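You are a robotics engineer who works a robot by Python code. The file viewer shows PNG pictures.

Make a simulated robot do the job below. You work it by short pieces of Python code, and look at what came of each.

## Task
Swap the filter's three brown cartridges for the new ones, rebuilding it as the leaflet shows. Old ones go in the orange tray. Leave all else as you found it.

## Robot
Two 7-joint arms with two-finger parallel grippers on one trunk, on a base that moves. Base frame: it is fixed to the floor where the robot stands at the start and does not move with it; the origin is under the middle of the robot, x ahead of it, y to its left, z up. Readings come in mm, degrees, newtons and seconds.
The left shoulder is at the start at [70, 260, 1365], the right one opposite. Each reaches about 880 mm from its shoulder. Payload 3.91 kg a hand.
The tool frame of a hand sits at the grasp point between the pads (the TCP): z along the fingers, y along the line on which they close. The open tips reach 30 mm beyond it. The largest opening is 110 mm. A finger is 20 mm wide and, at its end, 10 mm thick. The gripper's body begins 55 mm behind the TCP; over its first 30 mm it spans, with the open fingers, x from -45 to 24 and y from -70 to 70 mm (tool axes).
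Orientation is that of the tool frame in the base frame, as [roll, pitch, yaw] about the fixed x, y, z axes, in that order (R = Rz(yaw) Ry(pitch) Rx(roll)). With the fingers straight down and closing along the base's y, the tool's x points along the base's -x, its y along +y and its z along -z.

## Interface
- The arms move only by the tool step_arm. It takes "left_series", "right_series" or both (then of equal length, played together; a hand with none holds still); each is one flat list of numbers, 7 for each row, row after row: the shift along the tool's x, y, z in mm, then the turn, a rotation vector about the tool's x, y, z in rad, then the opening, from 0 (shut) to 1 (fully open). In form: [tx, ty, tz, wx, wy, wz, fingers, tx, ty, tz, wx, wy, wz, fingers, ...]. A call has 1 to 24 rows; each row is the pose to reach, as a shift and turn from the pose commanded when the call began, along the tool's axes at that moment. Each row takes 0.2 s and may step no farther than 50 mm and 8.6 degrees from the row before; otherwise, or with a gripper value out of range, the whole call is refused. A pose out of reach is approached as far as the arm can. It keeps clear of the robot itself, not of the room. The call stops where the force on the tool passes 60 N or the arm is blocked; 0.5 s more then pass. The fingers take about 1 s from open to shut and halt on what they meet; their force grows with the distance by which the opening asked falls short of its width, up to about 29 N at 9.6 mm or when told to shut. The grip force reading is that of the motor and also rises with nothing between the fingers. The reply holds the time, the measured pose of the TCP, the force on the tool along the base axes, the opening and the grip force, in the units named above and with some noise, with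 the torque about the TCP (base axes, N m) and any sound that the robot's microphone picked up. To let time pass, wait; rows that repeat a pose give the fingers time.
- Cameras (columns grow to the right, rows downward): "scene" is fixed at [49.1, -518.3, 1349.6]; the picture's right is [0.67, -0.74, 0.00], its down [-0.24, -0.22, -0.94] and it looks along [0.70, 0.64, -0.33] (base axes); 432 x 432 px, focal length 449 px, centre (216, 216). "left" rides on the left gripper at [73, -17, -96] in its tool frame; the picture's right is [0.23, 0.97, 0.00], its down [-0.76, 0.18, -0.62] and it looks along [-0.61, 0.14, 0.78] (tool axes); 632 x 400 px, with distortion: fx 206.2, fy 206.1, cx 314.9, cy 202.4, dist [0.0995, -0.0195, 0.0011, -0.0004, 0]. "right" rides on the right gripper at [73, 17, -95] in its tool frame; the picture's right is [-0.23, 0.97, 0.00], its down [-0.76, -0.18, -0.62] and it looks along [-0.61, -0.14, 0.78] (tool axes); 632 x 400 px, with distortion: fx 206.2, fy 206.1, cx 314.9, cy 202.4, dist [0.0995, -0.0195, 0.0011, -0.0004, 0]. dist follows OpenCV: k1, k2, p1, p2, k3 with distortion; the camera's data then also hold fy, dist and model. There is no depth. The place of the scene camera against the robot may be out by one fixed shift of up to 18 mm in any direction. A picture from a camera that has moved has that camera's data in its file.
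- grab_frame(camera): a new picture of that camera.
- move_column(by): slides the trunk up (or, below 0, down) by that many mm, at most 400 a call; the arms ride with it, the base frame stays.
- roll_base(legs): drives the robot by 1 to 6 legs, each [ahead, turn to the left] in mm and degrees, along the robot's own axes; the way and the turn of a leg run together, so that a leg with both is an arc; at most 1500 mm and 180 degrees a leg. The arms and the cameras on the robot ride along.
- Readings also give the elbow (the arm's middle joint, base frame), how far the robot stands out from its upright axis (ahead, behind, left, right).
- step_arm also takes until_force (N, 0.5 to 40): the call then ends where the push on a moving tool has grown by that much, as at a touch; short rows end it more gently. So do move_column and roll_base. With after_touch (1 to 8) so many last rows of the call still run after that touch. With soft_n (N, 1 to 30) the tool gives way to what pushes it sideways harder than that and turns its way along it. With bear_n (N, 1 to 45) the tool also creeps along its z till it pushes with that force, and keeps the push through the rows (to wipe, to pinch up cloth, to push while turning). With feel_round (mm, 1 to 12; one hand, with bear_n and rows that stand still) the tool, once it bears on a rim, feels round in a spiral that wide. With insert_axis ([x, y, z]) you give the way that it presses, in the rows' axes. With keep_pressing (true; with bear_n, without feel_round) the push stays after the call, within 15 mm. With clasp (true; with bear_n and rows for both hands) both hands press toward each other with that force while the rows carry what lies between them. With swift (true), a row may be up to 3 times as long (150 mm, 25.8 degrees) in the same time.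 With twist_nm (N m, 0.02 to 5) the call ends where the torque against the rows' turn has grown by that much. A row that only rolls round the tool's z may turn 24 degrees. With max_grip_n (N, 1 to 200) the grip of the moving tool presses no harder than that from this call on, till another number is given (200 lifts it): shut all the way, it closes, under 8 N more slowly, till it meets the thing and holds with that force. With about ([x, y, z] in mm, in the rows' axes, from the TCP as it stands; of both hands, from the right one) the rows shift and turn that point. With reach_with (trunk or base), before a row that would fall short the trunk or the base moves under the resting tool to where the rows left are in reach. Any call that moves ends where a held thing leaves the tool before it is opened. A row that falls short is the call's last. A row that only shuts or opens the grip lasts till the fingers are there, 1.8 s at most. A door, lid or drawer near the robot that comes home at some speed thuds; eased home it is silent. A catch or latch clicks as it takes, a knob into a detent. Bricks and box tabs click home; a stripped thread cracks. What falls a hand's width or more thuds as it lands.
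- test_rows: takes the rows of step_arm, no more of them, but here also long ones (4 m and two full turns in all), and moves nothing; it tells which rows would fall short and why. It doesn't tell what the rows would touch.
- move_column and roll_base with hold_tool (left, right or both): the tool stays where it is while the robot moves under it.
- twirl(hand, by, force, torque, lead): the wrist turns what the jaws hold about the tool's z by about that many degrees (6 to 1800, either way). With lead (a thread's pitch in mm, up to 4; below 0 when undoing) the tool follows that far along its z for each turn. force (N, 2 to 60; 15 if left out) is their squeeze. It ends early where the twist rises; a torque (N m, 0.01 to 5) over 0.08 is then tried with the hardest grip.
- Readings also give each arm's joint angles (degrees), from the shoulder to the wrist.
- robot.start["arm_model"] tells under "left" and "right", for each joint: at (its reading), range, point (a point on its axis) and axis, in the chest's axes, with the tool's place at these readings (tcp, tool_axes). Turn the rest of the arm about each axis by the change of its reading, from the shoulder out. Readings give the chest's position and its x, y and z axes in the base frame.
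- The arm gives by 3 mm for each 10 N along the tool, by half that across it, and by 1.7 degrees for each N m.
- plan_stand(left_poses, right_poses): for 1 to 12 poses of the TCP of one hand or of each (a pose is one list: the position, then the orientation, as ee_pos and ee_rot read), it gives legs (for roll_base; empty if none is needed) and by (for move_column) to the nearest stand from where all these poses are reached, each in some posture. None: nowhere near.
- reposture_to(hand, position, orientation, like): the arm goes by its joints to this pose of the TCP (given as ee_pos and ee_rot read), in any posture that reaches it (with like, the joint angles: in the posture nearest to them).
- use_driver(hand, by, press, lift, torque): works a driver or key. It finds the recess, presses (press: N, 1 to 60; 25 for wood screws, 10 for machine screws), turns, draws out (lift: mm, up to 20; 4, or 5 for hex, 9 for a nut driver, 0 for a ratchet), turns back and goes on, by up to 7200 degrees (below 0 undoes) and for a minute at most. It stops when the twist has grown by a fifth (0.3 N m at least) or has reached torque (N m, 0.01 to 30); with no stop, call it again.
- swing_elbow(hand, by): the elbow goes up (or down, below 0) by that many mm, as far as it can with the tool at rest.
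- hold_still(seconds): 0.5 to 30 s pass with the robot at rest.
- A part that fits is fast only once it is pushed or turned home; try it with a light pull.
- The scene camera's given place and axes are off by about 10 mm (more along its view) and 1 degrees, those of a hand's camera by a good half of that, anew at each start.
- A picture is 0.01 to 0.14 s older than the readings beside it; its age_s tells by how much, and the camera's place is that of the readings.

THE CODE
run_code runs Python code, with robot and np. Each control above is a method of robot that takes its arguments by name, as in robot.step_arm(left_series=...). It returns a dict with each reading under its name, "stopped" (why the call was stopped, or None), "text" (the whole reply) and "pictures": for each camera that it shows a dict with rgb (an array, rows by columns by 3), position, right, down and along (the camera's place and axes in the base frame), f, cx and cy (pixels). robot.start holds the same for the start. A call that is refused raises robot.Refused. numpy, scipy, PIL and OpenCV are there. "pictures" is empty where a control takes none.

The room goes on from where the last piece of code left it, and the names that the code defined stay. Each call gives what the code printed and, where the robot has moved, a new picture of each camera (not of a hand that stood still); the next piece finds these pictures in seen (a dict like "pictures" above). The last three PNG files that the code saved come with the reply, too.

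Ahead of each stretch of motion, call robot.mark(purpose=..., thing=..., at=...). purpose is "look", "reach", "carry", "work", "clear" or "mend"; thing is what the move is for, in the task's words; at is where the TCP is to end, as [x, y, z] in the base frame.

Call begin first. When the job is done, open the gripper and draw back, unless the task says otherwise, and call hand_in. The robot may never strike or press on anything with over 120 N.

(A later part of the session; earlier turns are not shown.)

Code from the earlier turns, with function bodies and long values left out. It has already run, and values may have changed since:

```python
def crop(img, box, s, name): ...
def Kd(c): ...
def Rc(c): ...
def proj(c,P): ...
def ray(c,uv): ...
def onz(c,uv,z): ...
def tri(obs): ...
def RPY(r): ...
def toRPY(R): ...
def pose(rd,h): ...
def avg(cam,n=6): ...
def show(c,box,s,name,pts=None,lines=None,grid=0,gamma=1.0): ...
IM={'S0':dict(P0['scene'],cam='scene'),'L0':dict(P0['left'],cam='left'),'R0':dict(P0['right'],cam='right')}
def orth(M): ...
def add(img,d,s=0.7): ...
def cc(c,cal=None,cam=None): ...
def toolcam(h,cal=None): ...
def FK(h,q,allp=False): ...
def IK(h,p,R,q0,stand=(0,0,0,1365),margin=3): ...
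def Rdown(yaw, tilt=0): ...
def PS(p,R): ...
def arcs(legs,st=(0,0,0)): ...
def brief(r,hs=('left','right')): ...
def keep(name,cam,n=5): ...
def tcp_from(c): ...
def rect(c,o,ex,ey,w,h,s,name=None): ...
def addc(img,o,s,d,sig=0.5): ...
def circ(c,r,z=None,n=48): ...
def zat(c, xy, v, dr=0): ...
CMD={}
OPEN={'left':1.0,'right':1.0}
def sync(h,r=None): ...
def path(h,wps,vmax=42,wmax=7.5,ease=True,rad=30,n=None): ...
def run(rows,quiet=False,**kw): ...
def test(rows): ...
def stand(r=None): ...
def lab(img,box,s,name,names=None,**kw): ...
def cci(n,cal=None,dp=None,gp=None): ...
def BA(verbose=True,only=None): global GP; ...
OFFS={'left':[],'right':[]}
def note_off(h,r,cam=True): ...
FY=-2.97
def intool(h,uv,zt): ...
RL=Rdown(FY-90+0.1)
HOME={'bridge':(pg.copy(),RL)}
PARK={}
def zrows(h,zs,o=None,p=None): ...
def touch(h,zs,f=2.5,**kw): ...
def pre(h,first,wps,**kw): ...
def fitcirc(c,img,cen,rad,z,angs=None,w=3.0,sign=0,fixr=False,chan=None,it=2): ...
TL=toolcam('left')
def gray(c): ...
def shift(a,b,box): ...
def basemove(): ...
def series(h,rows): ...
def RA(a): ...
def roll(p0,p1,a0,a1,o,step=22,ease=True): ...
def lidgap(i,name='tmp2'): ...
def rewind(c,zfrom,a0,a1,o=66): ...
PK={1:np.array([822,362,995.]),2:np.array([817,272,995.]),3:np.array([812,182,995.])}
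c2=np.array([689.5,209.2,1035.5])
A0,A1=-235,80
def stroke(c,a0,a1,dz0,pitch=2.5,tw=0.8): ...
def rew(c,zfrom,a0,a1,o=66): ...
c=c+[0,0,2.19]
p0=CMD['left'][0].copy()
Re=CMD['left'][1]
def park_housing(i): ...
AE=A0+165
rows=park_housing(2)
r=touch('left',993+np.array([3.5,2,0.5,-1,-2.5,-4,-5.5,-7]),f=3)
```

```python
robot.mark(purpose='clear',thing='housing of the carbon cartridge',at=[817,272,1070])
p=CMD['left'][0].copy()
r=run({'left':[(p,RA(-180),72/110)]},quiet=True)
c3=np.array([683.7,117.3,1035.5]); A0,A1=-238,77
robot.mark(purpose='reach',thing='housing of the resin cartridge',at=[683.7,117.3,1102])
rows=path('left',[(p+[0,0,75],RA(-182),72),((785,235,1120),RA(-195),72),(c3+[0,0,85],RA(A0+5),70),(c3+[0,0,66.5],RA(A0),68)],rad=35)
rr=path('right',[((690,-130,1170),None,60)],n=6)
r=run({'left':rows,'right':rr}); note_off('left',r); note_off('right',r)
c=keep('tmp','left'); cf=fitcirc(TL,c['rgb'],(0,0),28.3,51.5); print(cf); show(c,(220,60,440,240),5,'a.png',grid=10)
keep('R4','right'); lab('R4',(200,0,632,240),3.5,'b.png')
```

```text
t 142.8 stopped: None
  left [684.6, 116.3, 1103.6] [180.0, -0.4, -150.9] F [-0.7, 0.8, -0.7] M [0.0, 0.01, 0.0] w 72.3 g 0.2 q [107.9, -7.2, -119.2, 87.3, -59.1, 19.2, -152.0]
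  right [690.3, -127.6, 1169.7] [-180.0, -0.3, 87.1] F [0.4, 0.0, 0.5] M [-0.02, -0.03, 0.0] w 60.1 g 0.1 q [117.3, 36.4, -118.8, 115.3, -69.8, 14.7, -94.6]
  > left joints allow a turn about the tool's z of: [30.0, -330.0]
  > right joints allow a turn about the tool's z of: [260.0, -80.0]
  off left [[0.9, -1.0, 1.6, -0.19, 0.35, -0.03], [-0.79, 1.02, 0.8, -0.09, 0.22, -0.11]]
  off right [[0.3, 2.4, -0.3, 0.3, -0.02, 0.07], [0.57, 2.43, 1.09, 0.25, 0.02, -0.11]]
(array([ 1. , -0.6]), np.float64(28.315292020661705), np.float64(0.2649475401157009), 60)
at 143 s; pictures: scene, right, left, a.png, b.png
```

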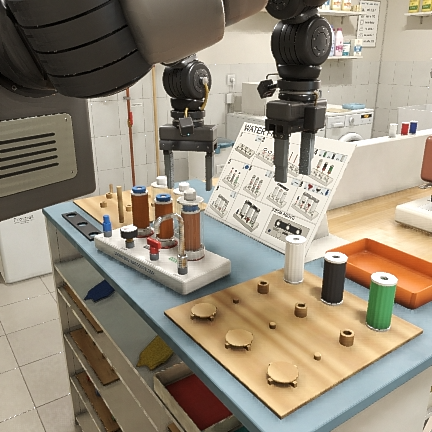

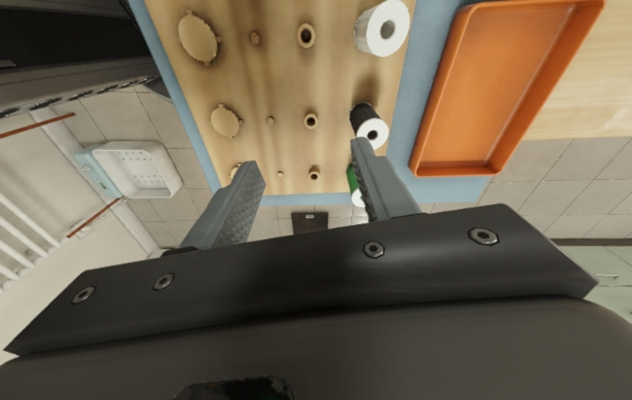

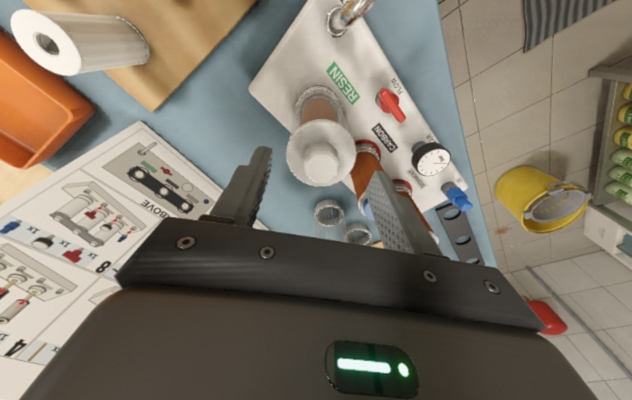

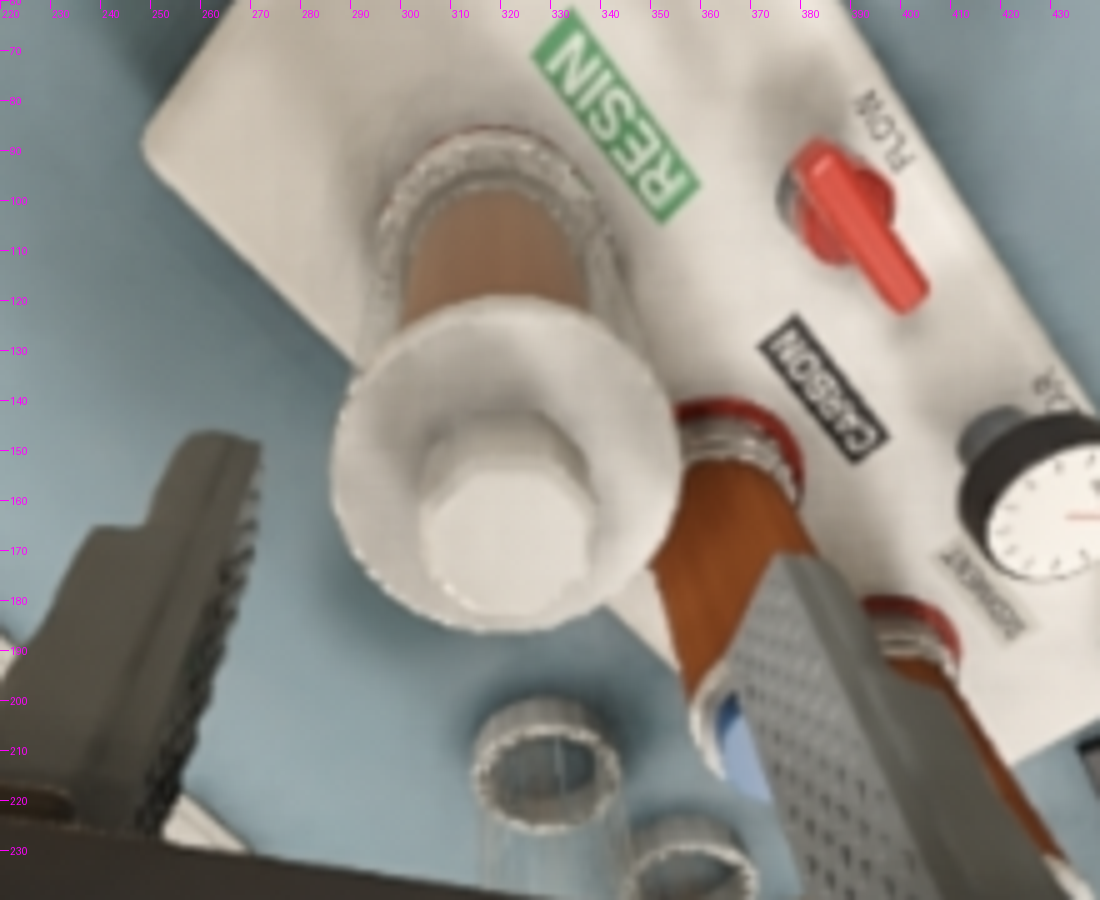

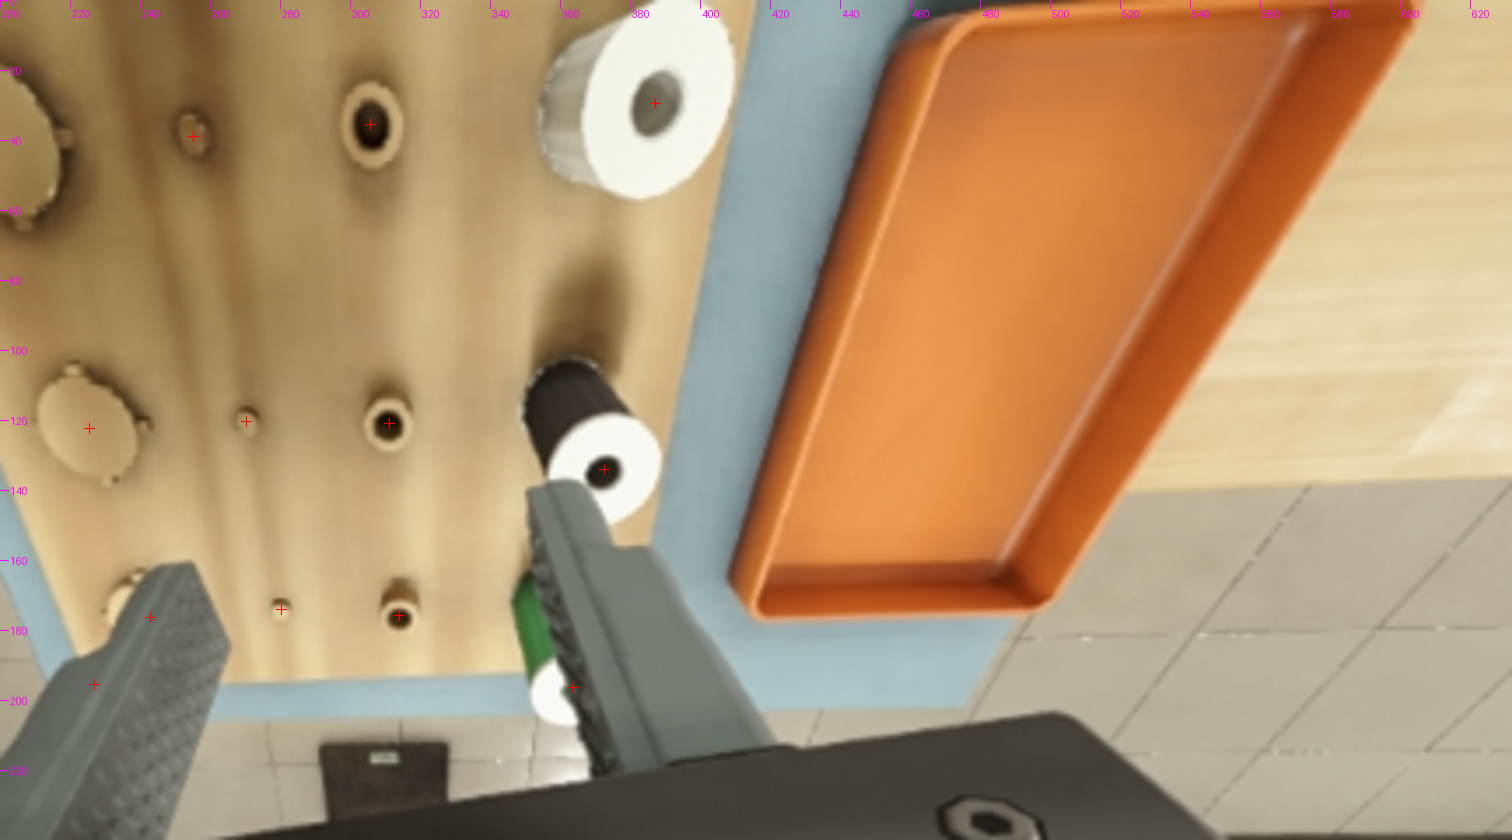

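```python
c3=np.array([683.7,116.8,1035.5])
robot.mark(purpose='reach',thing='housing of the resin cartridge',at=[683.7,116.8,1035.5])
r=run({'left':path('left',[(c3,RA(A0),66)],vmax=30)+[(c3,RA(A0),0)]}); assert not r['stopped']
keep('Lh3','left')
robot.mark(purpose='work',thing='housing of the resin cartridge (unscrew)',at=[683.7,116.8,1045])
r=run({'left':[(c3,RA(A0+3),0),(c3,RA(A0+9),0)]},quiet=True)
r=stroke(c3,A0+9,A1,0.6); assert not r['stopped']
c=c3.copy()
for k in (1,2):
    c=c+[0,0,2.19]; rew(c,c[2]+0.3,A1,A0); r=stroke(c,A0,A1,0.6); assert not r['stopped']
c=c+[0,0,2.19]; rew(c,c[2]+0.3,A1,A0); keep('Lh3f','left')
r=stroke(c,A0,A0+165,1.5); AE=A0+165
p0=CMD['left'][0].copy(); Re=CMD['left'][1]
r=run({'left':[(p0+[0,0,2.5],Re,0),(p0+[0,0,5],Re,0)]}); HOME['h3']=(c.copy(),RL); basemove()
show(keep('tmp2','scene'),(85,130,245,290),7,'c.png',grid=10)
```

```text
t 145.1 stopped: None
  left [683.3, 117.0, 1036.7] [180.0, -0.3, -150.9] F [3.2, -3.4, 1.3] M [0.71, 0.67, 0.06] w 56.7 g 28.6 q [100.7, -8.8, -123.3, 84.2, -56.0, 14.0, -153.2]
  > left joints allow a turn about the tool's z of: [30.0, -330.0]
stroke -229 77 None [683.8, 117.2, 1039.4] 164.3 F [-1.4, 1.6, 1.2] M [-0.05, 0.02, -0.03] j7 154.5
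rewind None 55.2 28.8 F [-2.0, 1.5, 0.5] j7 -150.6
stroke -238 77 None [683.5, 117.8, 1042.0] 164.3 F [-0.3, 1.7, 5.9] M [0.06, -0.06, -0.02] j7 155.0
rewind None 56.5 29.3 F [-2.8, -1.2, 0.0] j7 -151.4
stroke -238 77 None [683.4, 117.3, 1043.9] 164.1 F [-2.2, 1.9, -0.9] M [0.0, -0.03, -0.03] j7 154.4
rewind None 55.5 28.9 F [0.8, 2.4, 1.3] j7 -150.6
stroke -238 -73 None [683.8, 115.7, 1044.8] 14.1 F [0.6, 0.7, -1.7] M [0.09, -0.04, -0.01] j7 5.1
t 175.6 stopped: None
  left [683.5, 115.6, 1051.2] [-179.8, 0.0, 14.1] F [-0.7, 0.7, -1.7] M [-0.03, 0.02, 0.01] w 55.5 g 28.8 q [94.6, -5.8, -110.2, 81.3, -70.4, 7.7, 5.4]
  > left joints allow a turn about the tool's z of: [200.0, -170.0]
  base px [0.56, -0.38, -0.2, -0.8]
at 176 s; pictures: scene, left, c.png
```

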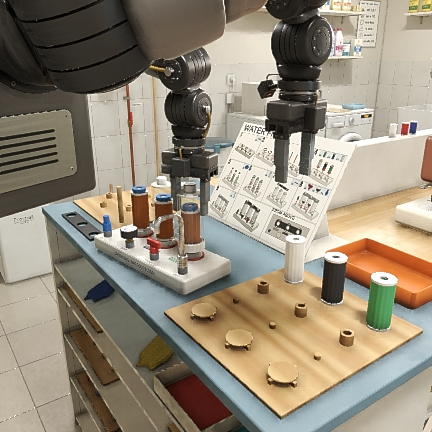

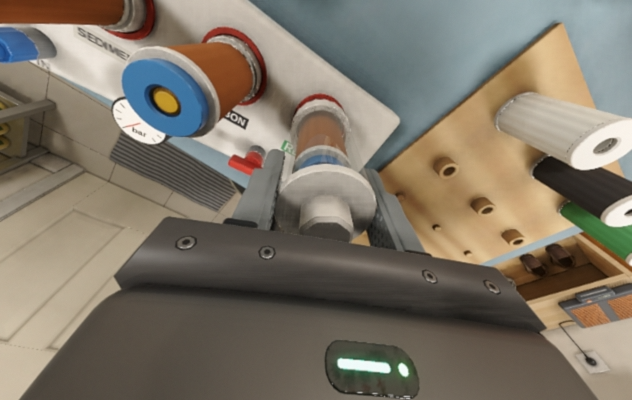

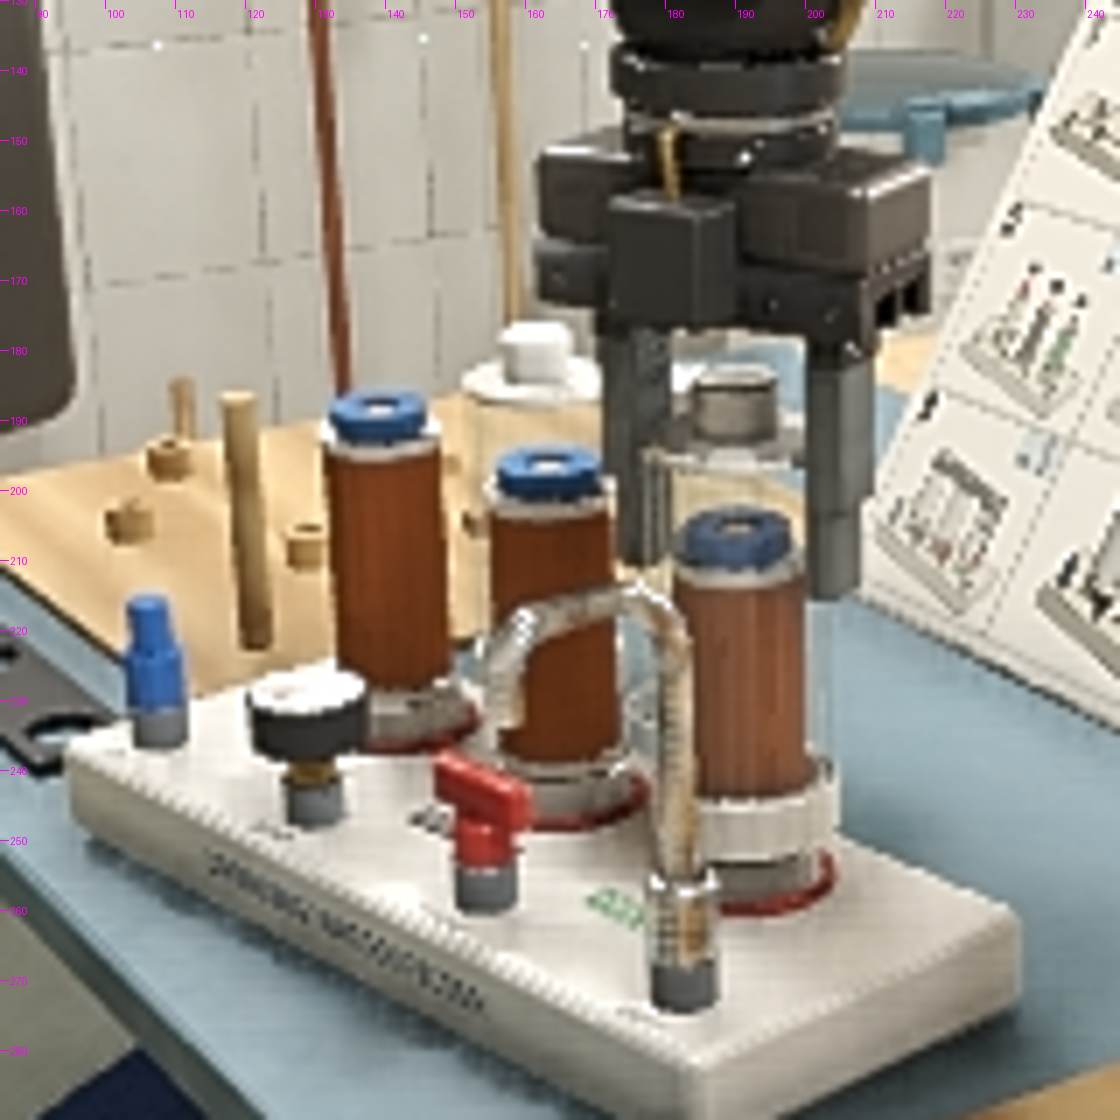

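```python
rows=park_housing(3); test({'left':rows})
r=run({'left':rows}); note_off('left',r); assert not r['stopped']
r=touch('left',993+np.array([3.5,2,0.5,-1,-2.5,-4,-5.5,-7]),f=3)
PARK['h3']=(CMD['left'][0].copy(),RA(-180)); keep('Lp3','left')
show(IM['Lp3'],(350,0,632,300),4,'a.png',grid=20)
show(keep('S5','scene',10),(120,175,215,265),13,'c.png',grid=10)
```

```text
[[ 683.7  116.8 1067.1]
 [ 683.7  116.8 1089.2]
 [ 683.7  116.8 1114.9]
 [ 683.7  116.8 1140.5]
 [ 684.7  117.2 1161.8]
 [ 699.   123.7 1178.7]
 [ 720.2  134.7 1179.4]
 [ 744.5  147.3 1178.9]
 [ 768.7  159.9 1178.5]
 [ 789.2  170.5 1171.7]
 [ 802.7  177.4 1146.9]
 [ 810.6  181.3 1115.7]
 [ 812.   182.  1078.4]
 [ 812.   182.  1041.1]
 [ 812.   182.  1013.1]
 [ 812.   182.  1000. ]]
every row is in reach
t 179.3 stopped: None
  left [812.5, 180.6, 1001.1] [179.9, 0.1, -93.2] F [0.4, 0.9, -0.8] M [0.01, 0.0, 0.03] w 55.5 g 28.6 q [88.9, -15.0, -135.4, 38.4, -57.3, 33.0, -125.8]
  > left joints allow a turn about the tool's z of: [60.0, -320.0]
  off left [[0.5, -1.4, 1.1, 0.11, 0.09, -0.33], [-0.21, 0.34, 0.81, 0.06, 0.17, -0.38]]
t 181.1 stopped: stopped in row 7 (left hand): the force on the tool changed by as much as was asked; the commanded pose now lies on the row's line, as far along as the tool got
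  left [811.4, 180.0, 992.7] [179.8, 0.1, -93.1] F [-0.4, 0.3, 0.0] M [0.03, 0.0, 0.02] w 55.5 g 28.5 q [87.9, -15.5, -136.5, 37.0, -56.6, 33.6, -125.8]
  > left joints allow a turn about the tool's z of: [60.0, -320.0]
  > stopped in row 7 (left hand): the force on the tool changed by as much as was asked; the commanded pose now lies on the row's line, as far along as the tool got
  touch z 992.5
at 181 s; pictures: scene, left, a.png, c.png
```

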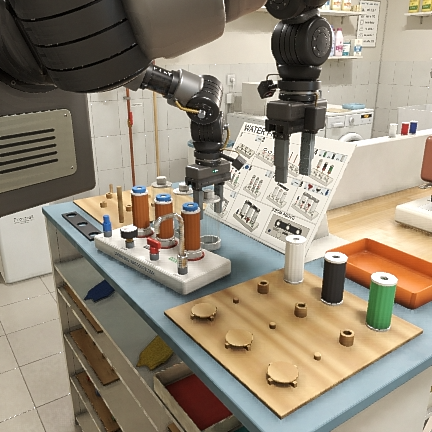

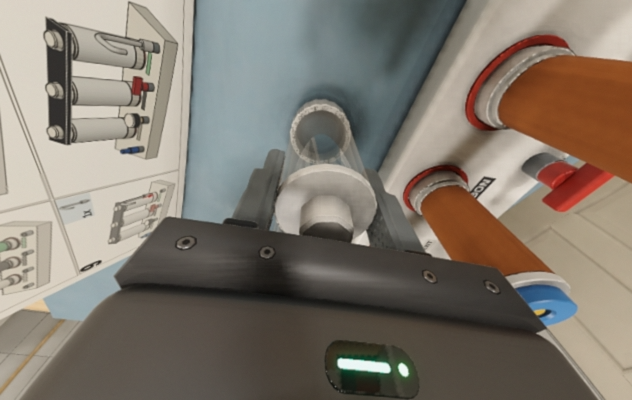

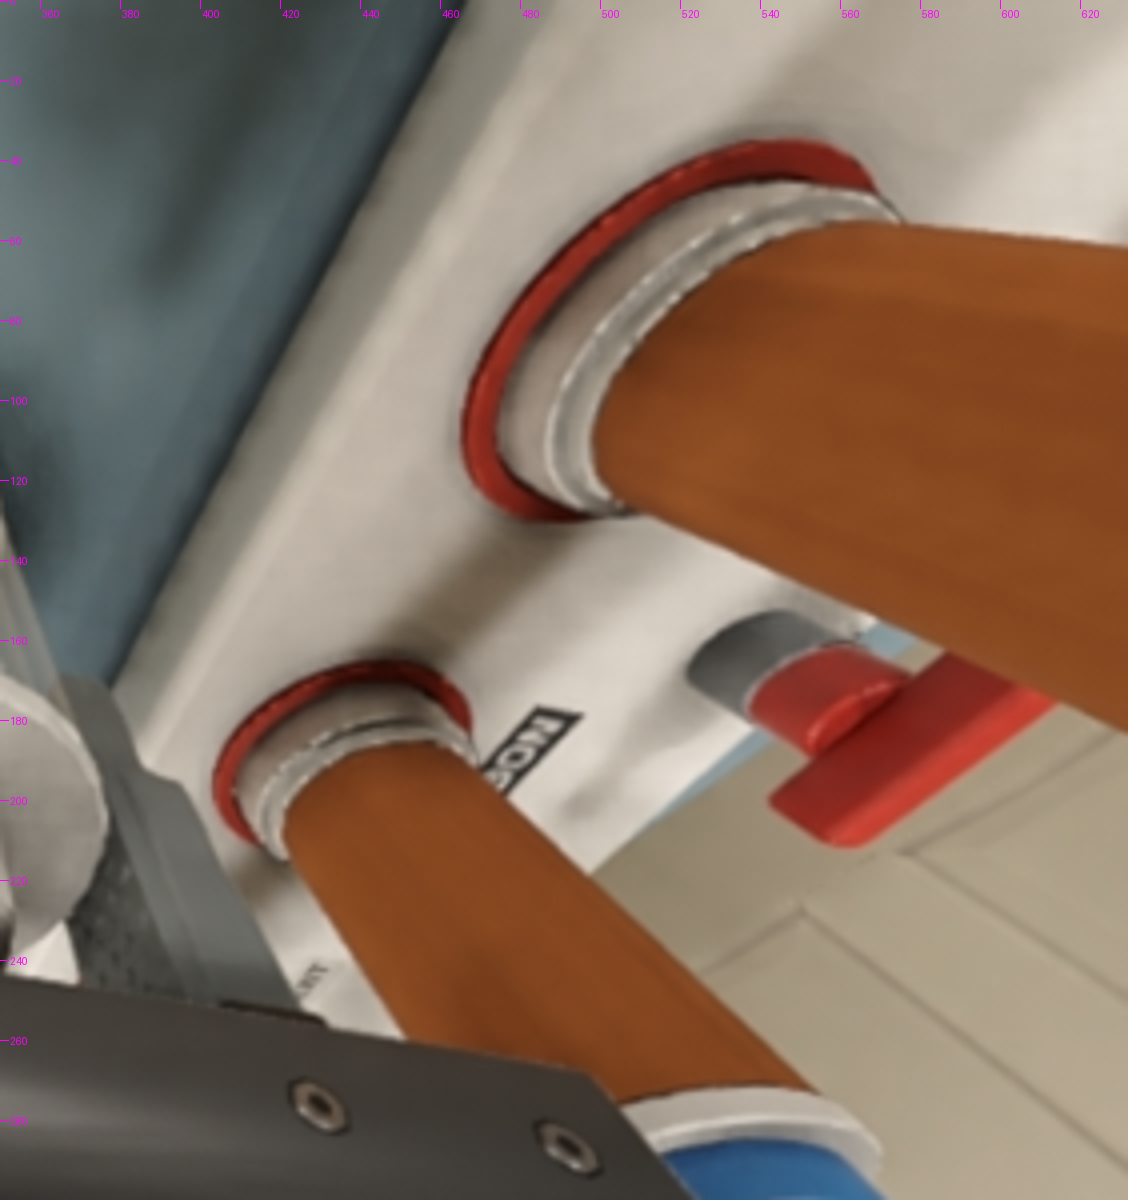

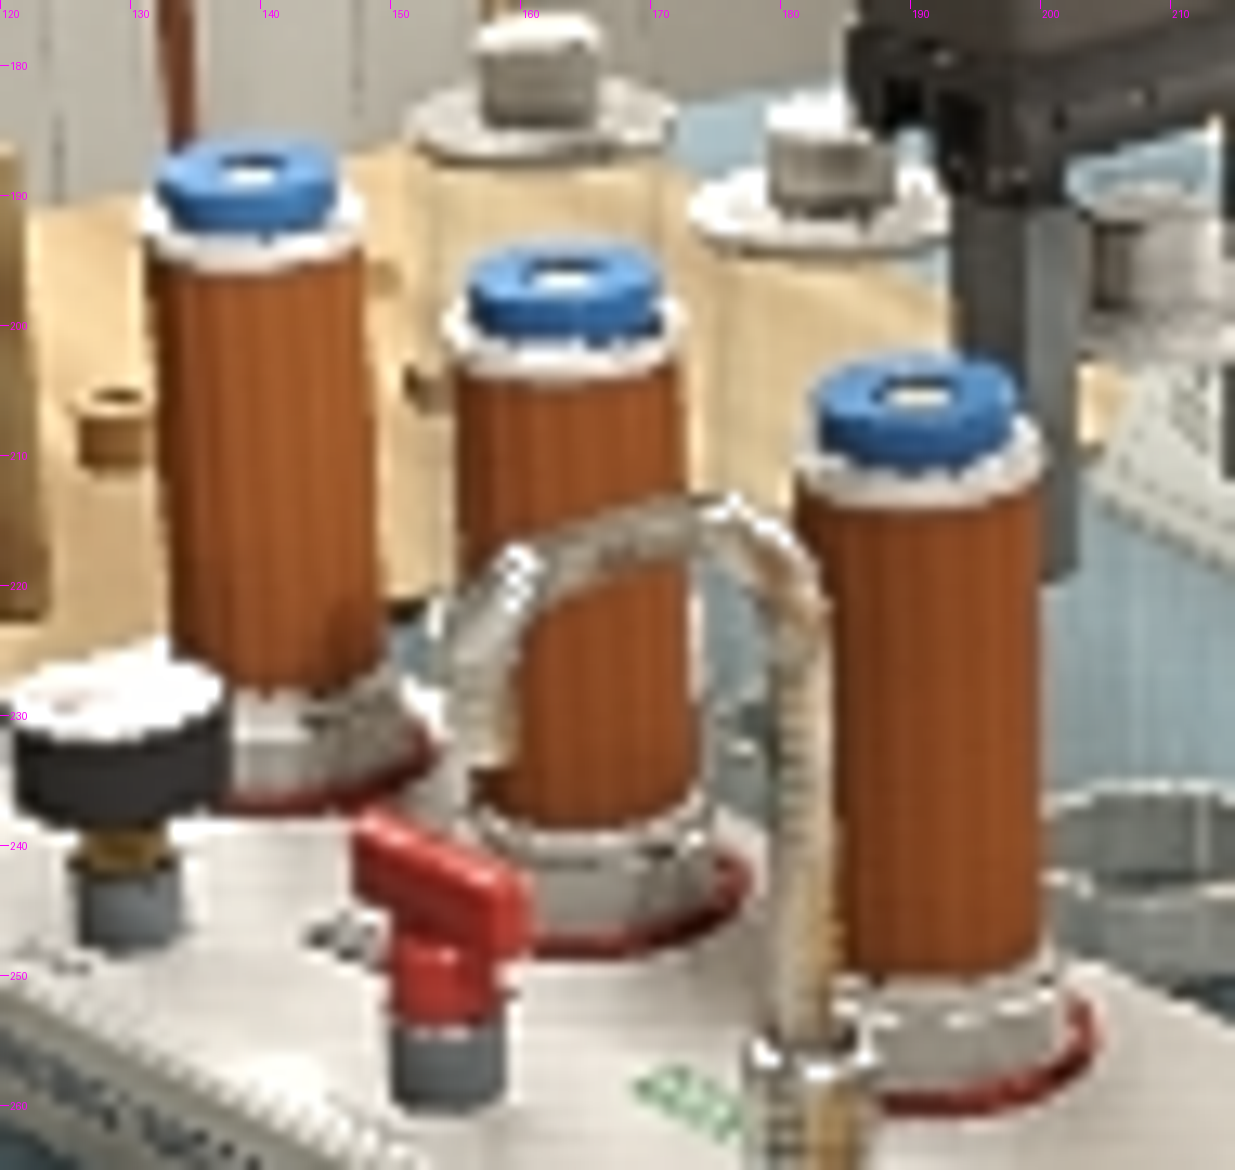

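```python
Sc=cci('S0'); k3=np.array([683.3,117.6,0])
for n,v,dr in (('cap top',390,0),('cap bottom',466,16.5),('disc bottom',508,22),('low disc top',980,20),('boss top',1020,24),('ring bottom',1115,30)):
    print(n,zat(Sc,k3,175+v/13,dr))
robot.mark(purpose='clear',thing='housing of the resin cartridge',at=[812,182,1070])
p=CMD['left'][0].copy()
r=run({'left':[(p,RA(-180),72/110)]},quiet=True)
c1=np.array([694.4,300.9,1088.])
robot.mark(purpose='reach',thing='blue cap of the sediment cartridge',at=[694.4,300.9,1088])
rows=path('left',[(p+[0,0,72],RA(-176),72),((785,210,1105),RA(-150),64),(c1+[0,0,17],RA(-97),48),(c1,RA(-90),46)],rad=30,wmax=8.3)
print(np.array([x[0] for x in rows]))
r=run({'left':rows}); note_off('left',r)
c=keep('Lc1','left'); show(c,(260,100,380,200),11,'a.png',grid=10)
```

```text
cap top 1036.7
cap bottom 1029.3
disc bottom 1024.0
low disc top 939.5
boss top 934.0
ring bottom 919.4
[[ 812.   182.  1014. ]
 [ 810.4  183.7 1053.8]
 [ 804.6  189.7 1073.3]
 [ 797.3  197.3 1086.3]
 [ 788.2  206.6 1096.3]
 [ 777.4  217.6 1102.6]
 [ 764.8  230.3 1105. ]
 [ 751.3  243.8 1105. ]
 [ 737.8  257.4 1105. ]
 [ 724.3  270.9 1105. ]
 [ 711.   284.2 1104.9]
 [ 701.2  294.  1103.4]
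 [ 694.4  300.9 1094.7]
 [ 694.4  300.9 1088. ]]
t 185.1 stopped: None
  left [694.5, 301.5, 1089.7] [-180.0, -0.2, -2.8] F [1.2, -0.1, -0.1] M [-0.01, 0.01, -0.02] w 45.7 g 0.0 q [100.6, 19.6, -112.3, 96.5, -70.1, 7.8, -22.9]
  > left joints allow a turn about the tool's z of: [160.0, -190.0]
  off left [[0.1, 0.6, 1.7, -0.01, -0.2, 0.07], [-0.39, 0.88, 0.75, -0.19, -0.15, 0.06]]
at 185 s; pictures: scene, left, a.png
```

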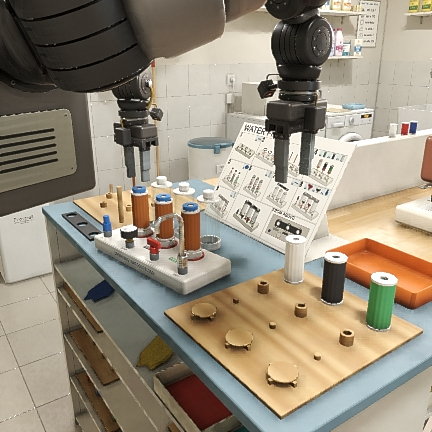

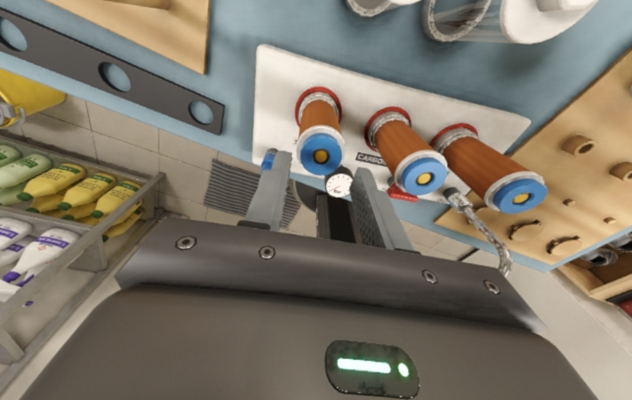

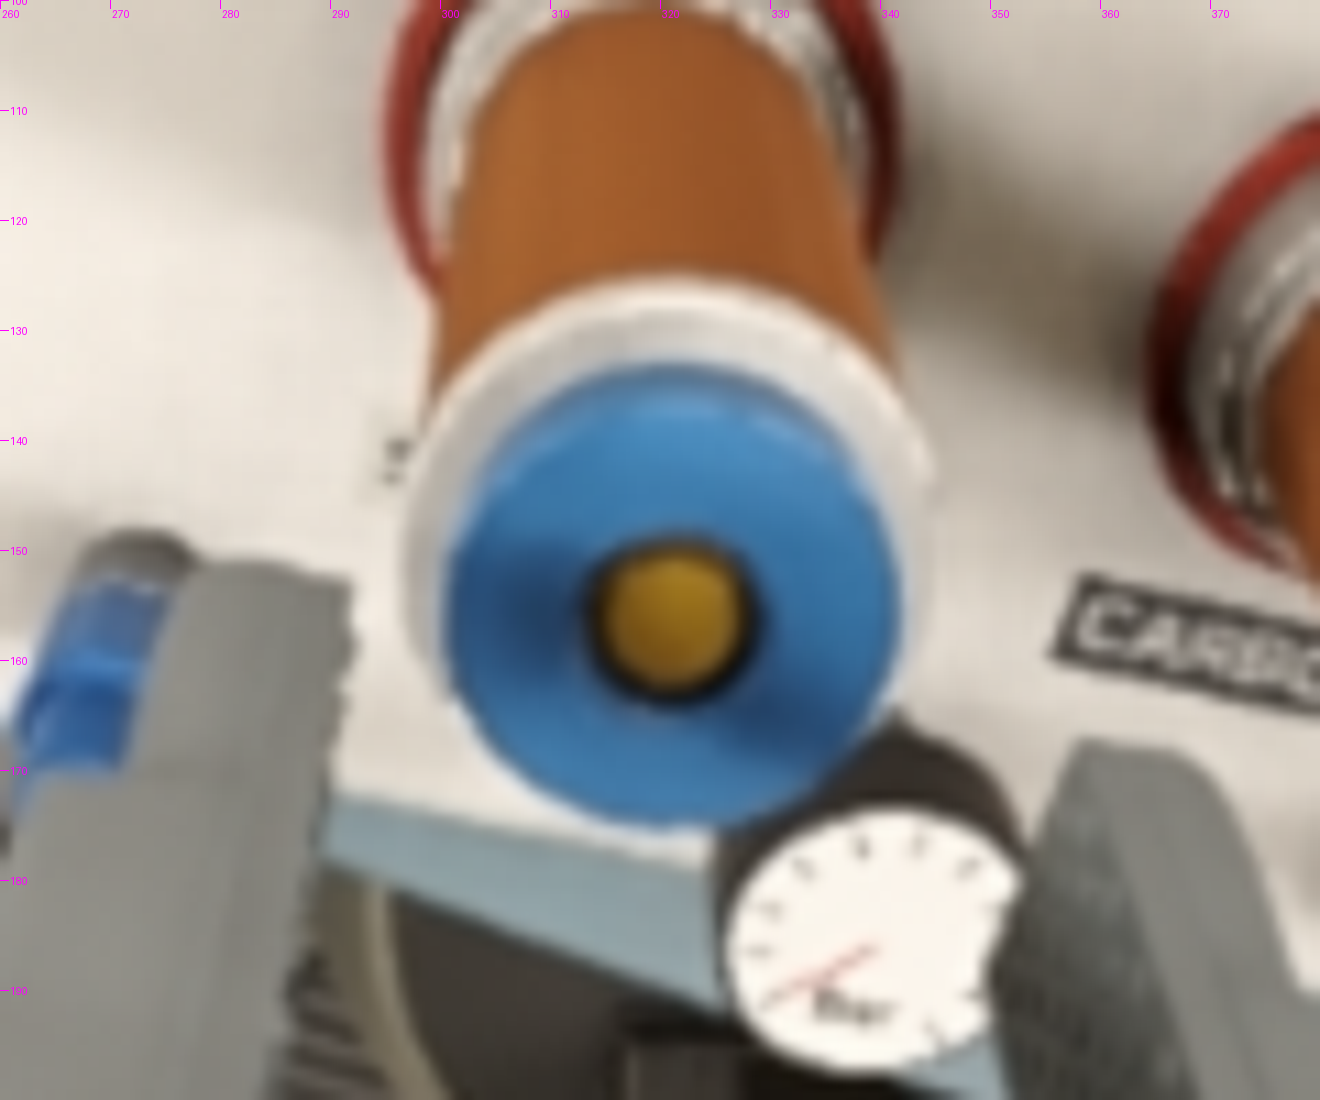

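```python
c=IM['Lc1']
for zt in (50,52,54):
    out=[]
    for uv in ((321,156.5),(425,178.5),(520.5,198.5)):
        g=intool('left',uv,zt)
        cf=fitcirc(TL,c['rgb'],g,7,zt,w=1.5,chan=[0,0,1]); 
        co=fitcirc(TL,c['rgb'],cf[0],17,zt,w=2,angs=np.arange(100,261,6),chan=[1,0,-1]); out.append((cf,co))
    print(zt,[(o[0][0].round(2).tolist(),round(o[0][1],2),o[1][0].round(2).tolist(),round(o[1][1],2)) for o in out],'spacing',round(np.linalg.norm(out[0][0][0]-out[1][0][0]),2),round(np.linalg.norm(out[1][0][0]-out[2][0][0]),2))
ln=[circ((0,0),17,52),circ((0,0),17,60),circ((0,0),20,60),circ((0,0),20,64),circ((0,0),7,52)]
cT=dict(TL,rgb=c['rgb'])
ln+=[l+[-0.5,92,0] for l in ln]
show(cT,(290,110,460,210),8.5,'a.png',lines=ln)
```

```text
50 [([2.16, -0.92], np.float64(6.67), [2.02, -0.4], np.float64(16.82)), ([1.16, 89.39], np.float64(6.75), [1.32, 89.54], np.float64(17.38)), ([-0.07, 179.43], np.float64(6.57), [0.5, 180.15], np.float64(17.53))] spacing 90.32 90.04
52 [([1.22, -0.62], np.float64(6.76), [1.11, -0.1], np.float64(17.07)), ([0.21, 90.88], np.float64(6.84), [0.4, 91.0], np.float64(17.65)), ([-1.02, 182.1], np.float64(6.66), [-0.52, 182.83], np.float64(17.71))] spacing 91.51 91.23
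54 [([0.27, -0.33], np.float64(6.85), [0.11, 0.21], np.float64(17.25)), ([-0.74, 92.36], np.float64(6.92), [-0.53, 92.49], np.float64(17.9)), ([-2.01, 184.78], np.float64(6.75), [-1.61, 185.57], np.float64(17.85))] spacing 92.7 92.43
at 185 s; pictures: a.png
```

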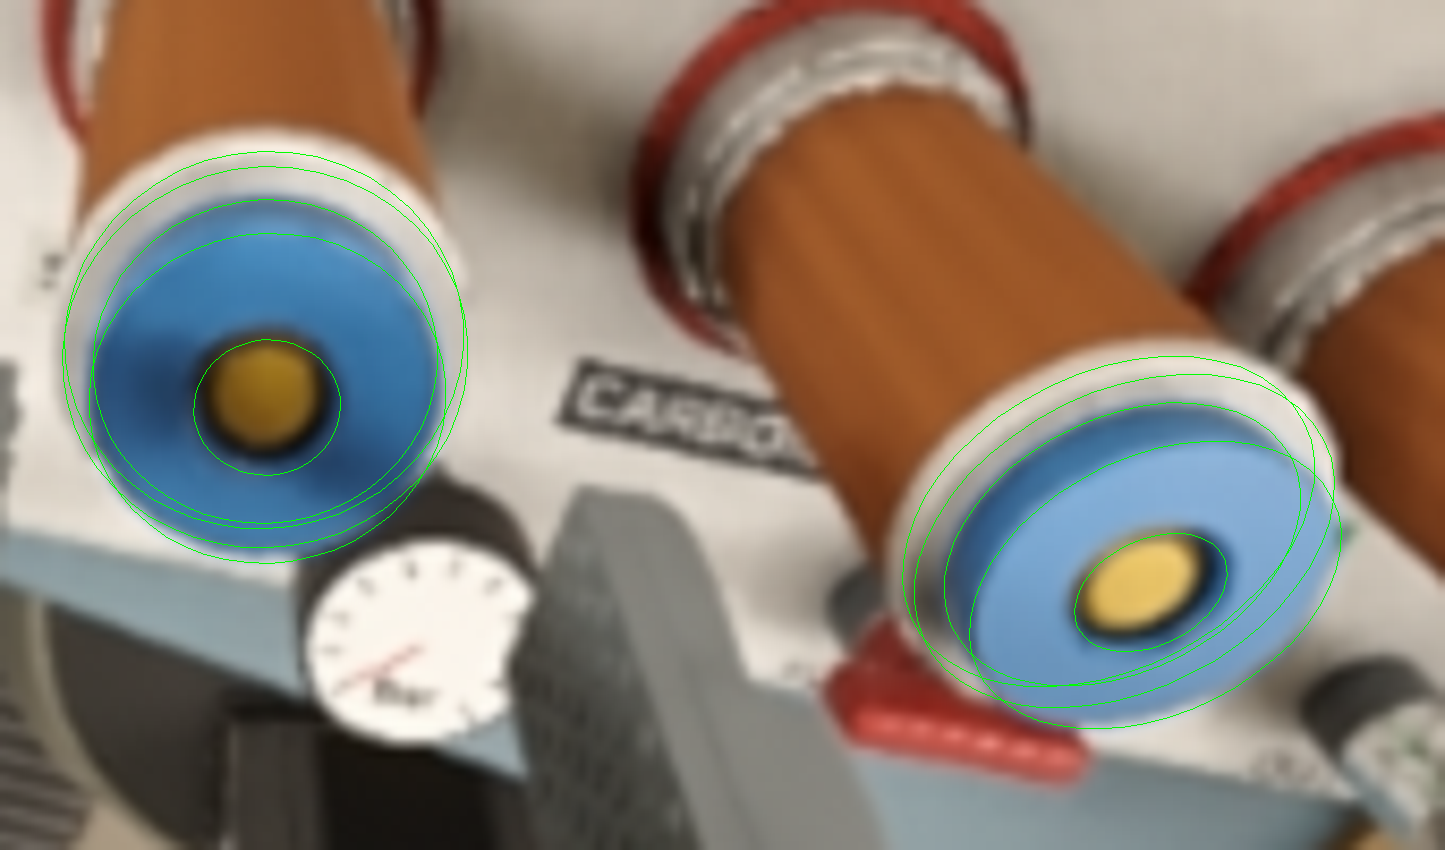

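```python
pc=np.array([695.0,301.1,1058.0]); R9=RA(-90)
robot.mark(purpose='reach',thing='blue cap of the sediment cartridge',at=[695,301.1,1058])
r=run({'left':path('left',[(pc,R9,44)],vmax=16)+[(pc,R9,0)]}); assert not r['stopped']
keep('Lc1g','left'); HOME['c1']=(pc.copy(),R9)
robot.mark(purpose='work',thing='blue cap of the sediment cartridge',at=[695,301.1,1061])
r=run({'left':[(pc+[0,0,z],R9,0) for z in (1.5,3,3,3)]})
c=keep('tmp','left'); show(c,(260,100,380,220),8,'a.png',grid=10); show(IM['Lc1g'],(260,100,380,220),8,'b.png',grid=10)
show(keep('tmp2','scene'),(110,160,190,240),12,'c.png',grid=10)
```

```text
t 186.4 stopped: None
  left [694.7, 301.3, 1059.2] [-180.0, -0.1, -2.9] F [-0.2, -0.4, -0.1] M [0.0, 0.02, 0.0] w 32.9 g 28.9 q [97.5, 19.2, -113.4, 95.1, -68.5, 5.3, -23.9]
  > left joints allow a turn about the tool's z of: [160.0, -200.0]
t 187.3 stopped: None
  left [694.5, 300.6, 1062.3] [-180.0, -0.1, -2.9] F [1.0, 0.4, 0.4] M [0.0, 0.01, 0.0] w 32.9 g 29.0 q [97.7, 19.2, -113.2, 95.1, -68.6, 5.5, -23.9]
  > left_mean force: [0.32, 0.27, -0.28]
  > right_mean force: [-0.12, 0.21, -0.38]
  > left joints allow a turn about the tool's z of: [160.0, -200.0]
at 187 s; pictures: scene, left, a.png, b.png, c.png
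```

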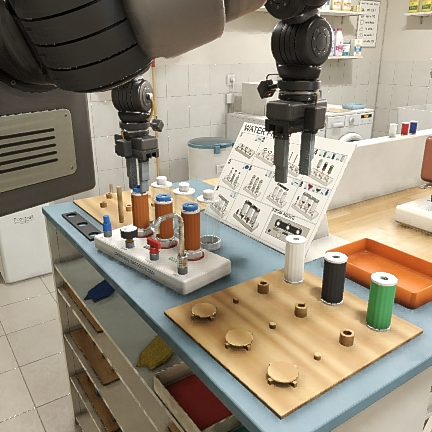

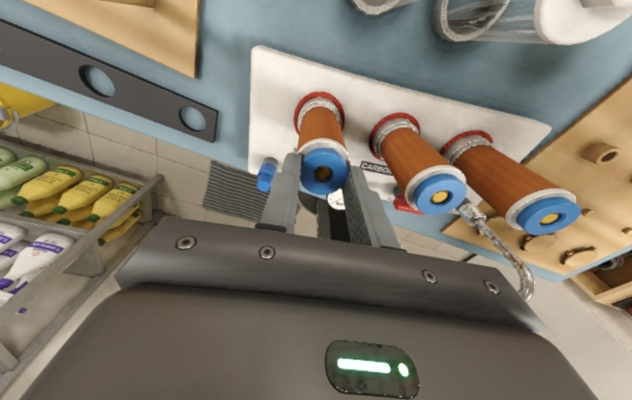

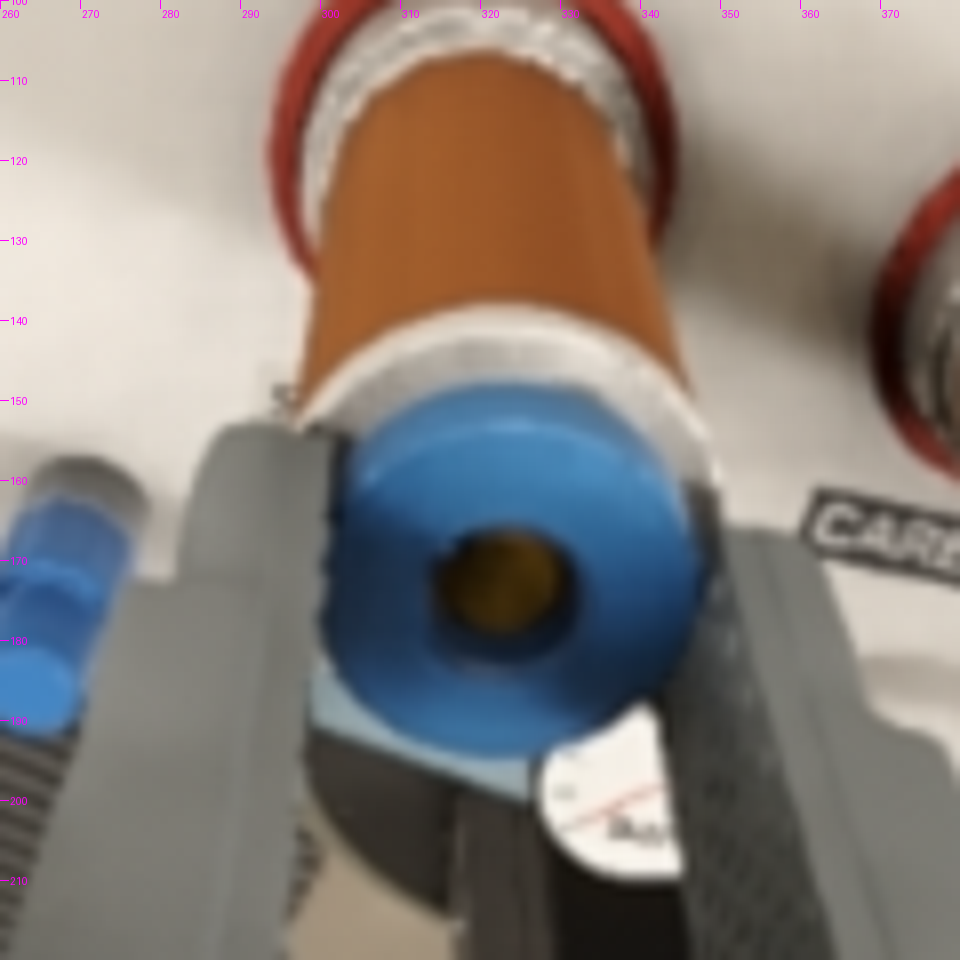

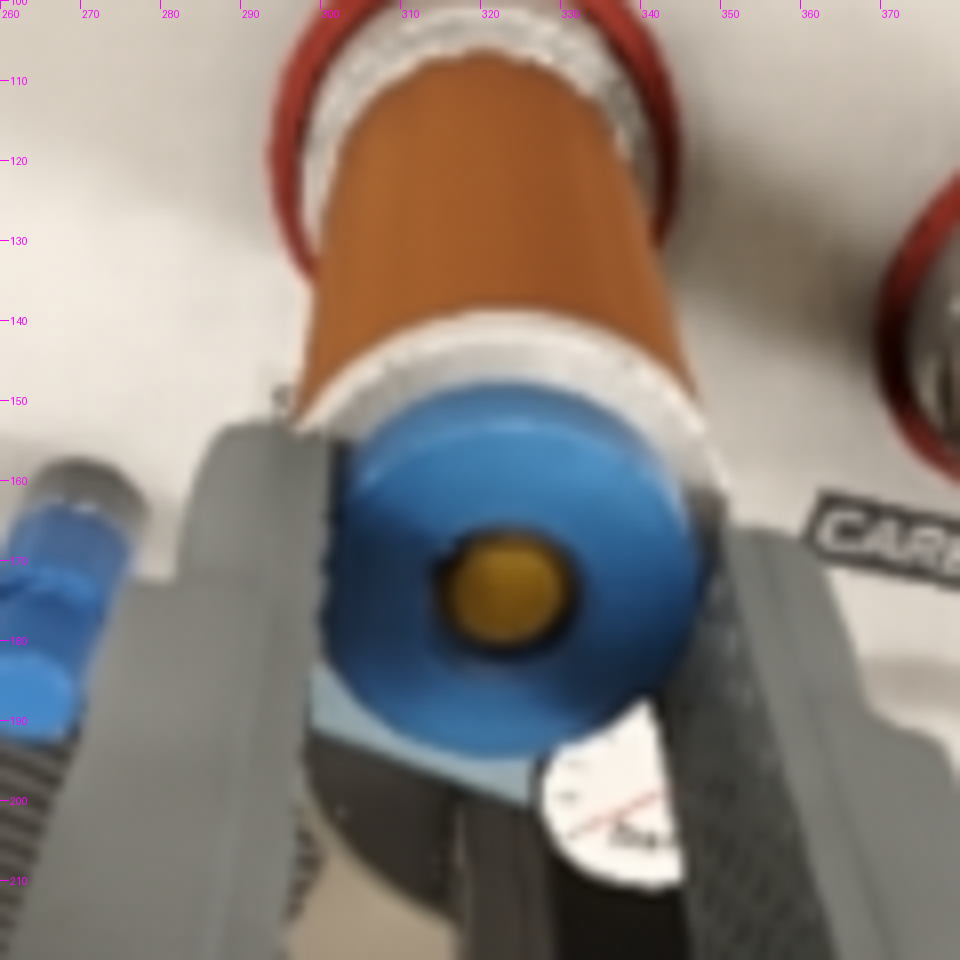

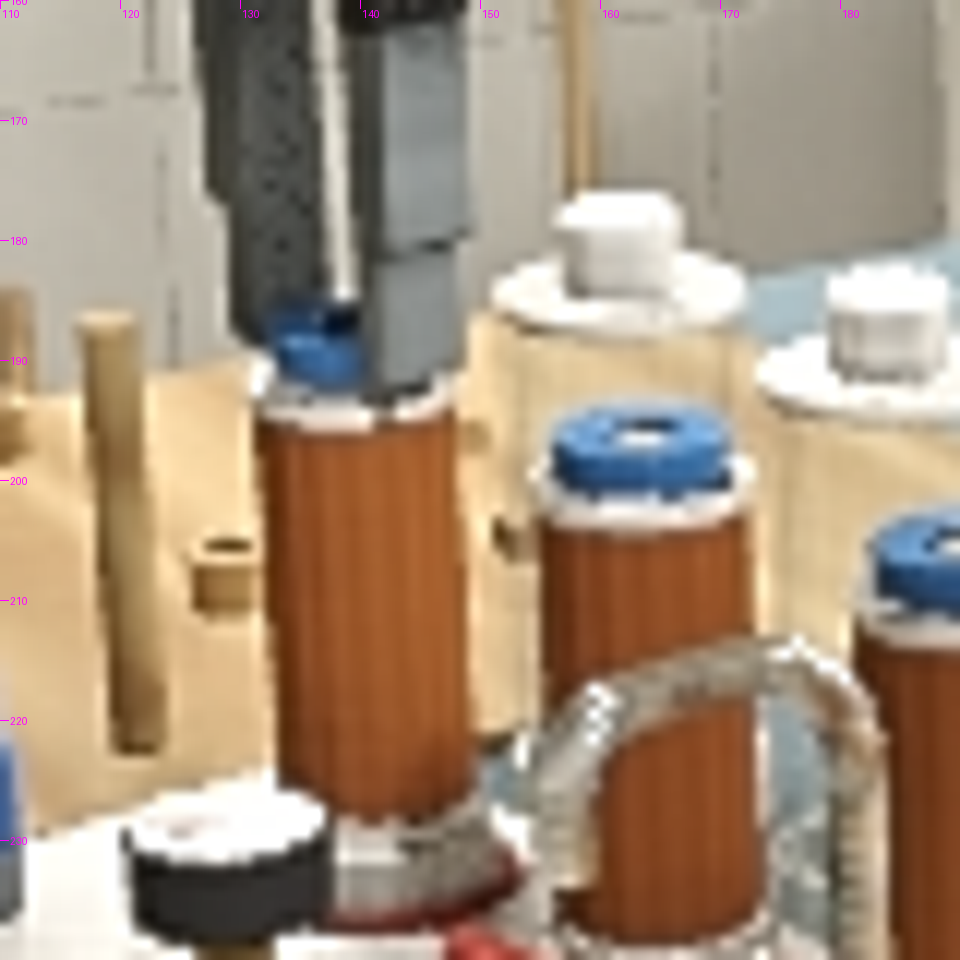

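```python
print(np.mean(OFFS['right'][-4:],0))
RR=Rdown(FY-90)
PC={1:np.array([752,585,916.]),3:np.array([621,-101,916.]),2:np.array([598,-203,916.])}
robot.mark(purpose='carry',thing='blue cap of the sediment cartridge',at=[752,585,916])
p=CMD['left'][0].copy()
rl=path('left',[(p+[0,0,30],R9),((742,540,1080),R9),(PC[1]+[0,0,110],R9),(PC[1]+[0,0,7],R9)],rad=25)
rl=[(p+[0,0,5],R9,0)]+pre('left',[(p+[0,0,14],R9,0)],[(p+[0,0,34],R9),((742,540,1082),R9),(PC[1]+[0,0,110],R9),(PC[1]+[0,0,7],R9)],rad=25)
rr=path('right',[((683,100,1125),RR,48),((683,115.5,1088),RR,46)],n=len(rl)-3); rr=[(CMD['right'][0],RR,OPEN['right'])]*3+rr
print(np.array([x[0] for x in rl])); test({'left':rl,'right':rr})
r=run({'left':rl,'right':rr}); note_off('left',r); note_off('right',r); assert not r['stopped']
r=touch('left',916+np.array([4,2.5,1,-0.5,-2,-3.5,-5]),f=2.5)
PARK['c1']=(CMD['left'][0].copy(),R9); keep('Lc1p','left')
c=keep('Rc3','right'); show(c,(240,0,380,200),6,'a.png',grid=10)
```

```text
[ 1.   2.   1.8  0.3 -0.  -0. ]
[[ 695.   301.1 1066. ]
 [ 695.   301.1 1075. ]
 [ 696.6  309.  1092.7]
 [ 704.3  348.4 1092.4]
 [ 712.1  387.9 1090.3]
 [ 719.8  427.3 1088.1]
 [ 727.6  466.7 1086. ]
 [ 735.3  506.2 1083.8]
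 [ 742.9  543.8 1073.9]
 [ 748.7  570.3 1044.3]
 [ 751.9  584.7 1007.5]
 [ 752.   585.   967.3]
 [ 752.   585.   937.1]
 [ 752.   585.   923. ]]
every row is in reach
t 191.0 stopped: None
  left [751.9, 585.6, 923.6] [179.9, -0.1, -2.9] F [0.2, -0.3, -0.1] M [-0.02, 0.01, -0.03] w 32.9 g 28.6 q [81.2, 28.4, -126.7, 44.0, -53.7, 22.0, -73.9]
  right [682.1, 117.6, 1088.1] [179.9, -0.3, 86.8] F [0.2, 0.2, -0.4] M [-0.03, -0.04, 0.05] w 45.9 g 0.0 q [102.6, 0.6, -114.3, 92.3, -65.1, 11.5, -78.9]
  > left joints allow a turn about the tool's z of: [110.0, -290.0]
  > right joints allow a turn about the tool's z of: [250.0, -100.0]
  off left [[-0.1, 0.6, 0.6, -0.1, -0.09, -0.03], [0.81, 2.85, 0.35, -0.13, -0.06, -0.16]]
  off right [[-0.9, 2.1, 0.1, 0.29, -0.12, -0.23], [-0.65, 1.99, 2.16, 0.23, 0.11, -0.09]]
t 192.5 stopped: stopped in row 5 (left hand): the force on the tool changed by as much as was asked; the commanded pose now lies on the row's line, as far along as the tool got
  left [753.4, 585.5, 919.2] [179.9, -0.2, -2.9] F [0.4, -0.1, 1.0] M [0.0, -0.05, 0.01] w 32.9 g 28.9 q [80.5, 28.0, -126.9, 43.0, -53.3, 22.4, -74.0]
  > left joints allow a turn about the tool's z of: [110.0, -290.0]
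  > stopped in row 5 (left hand): the force on the tool changed by as much as was asked; the commanded pose now lies on the row's line, as far along as the tool got
  touch z 918.8
at 192 s; pictures: scene, right, left, a.png
```

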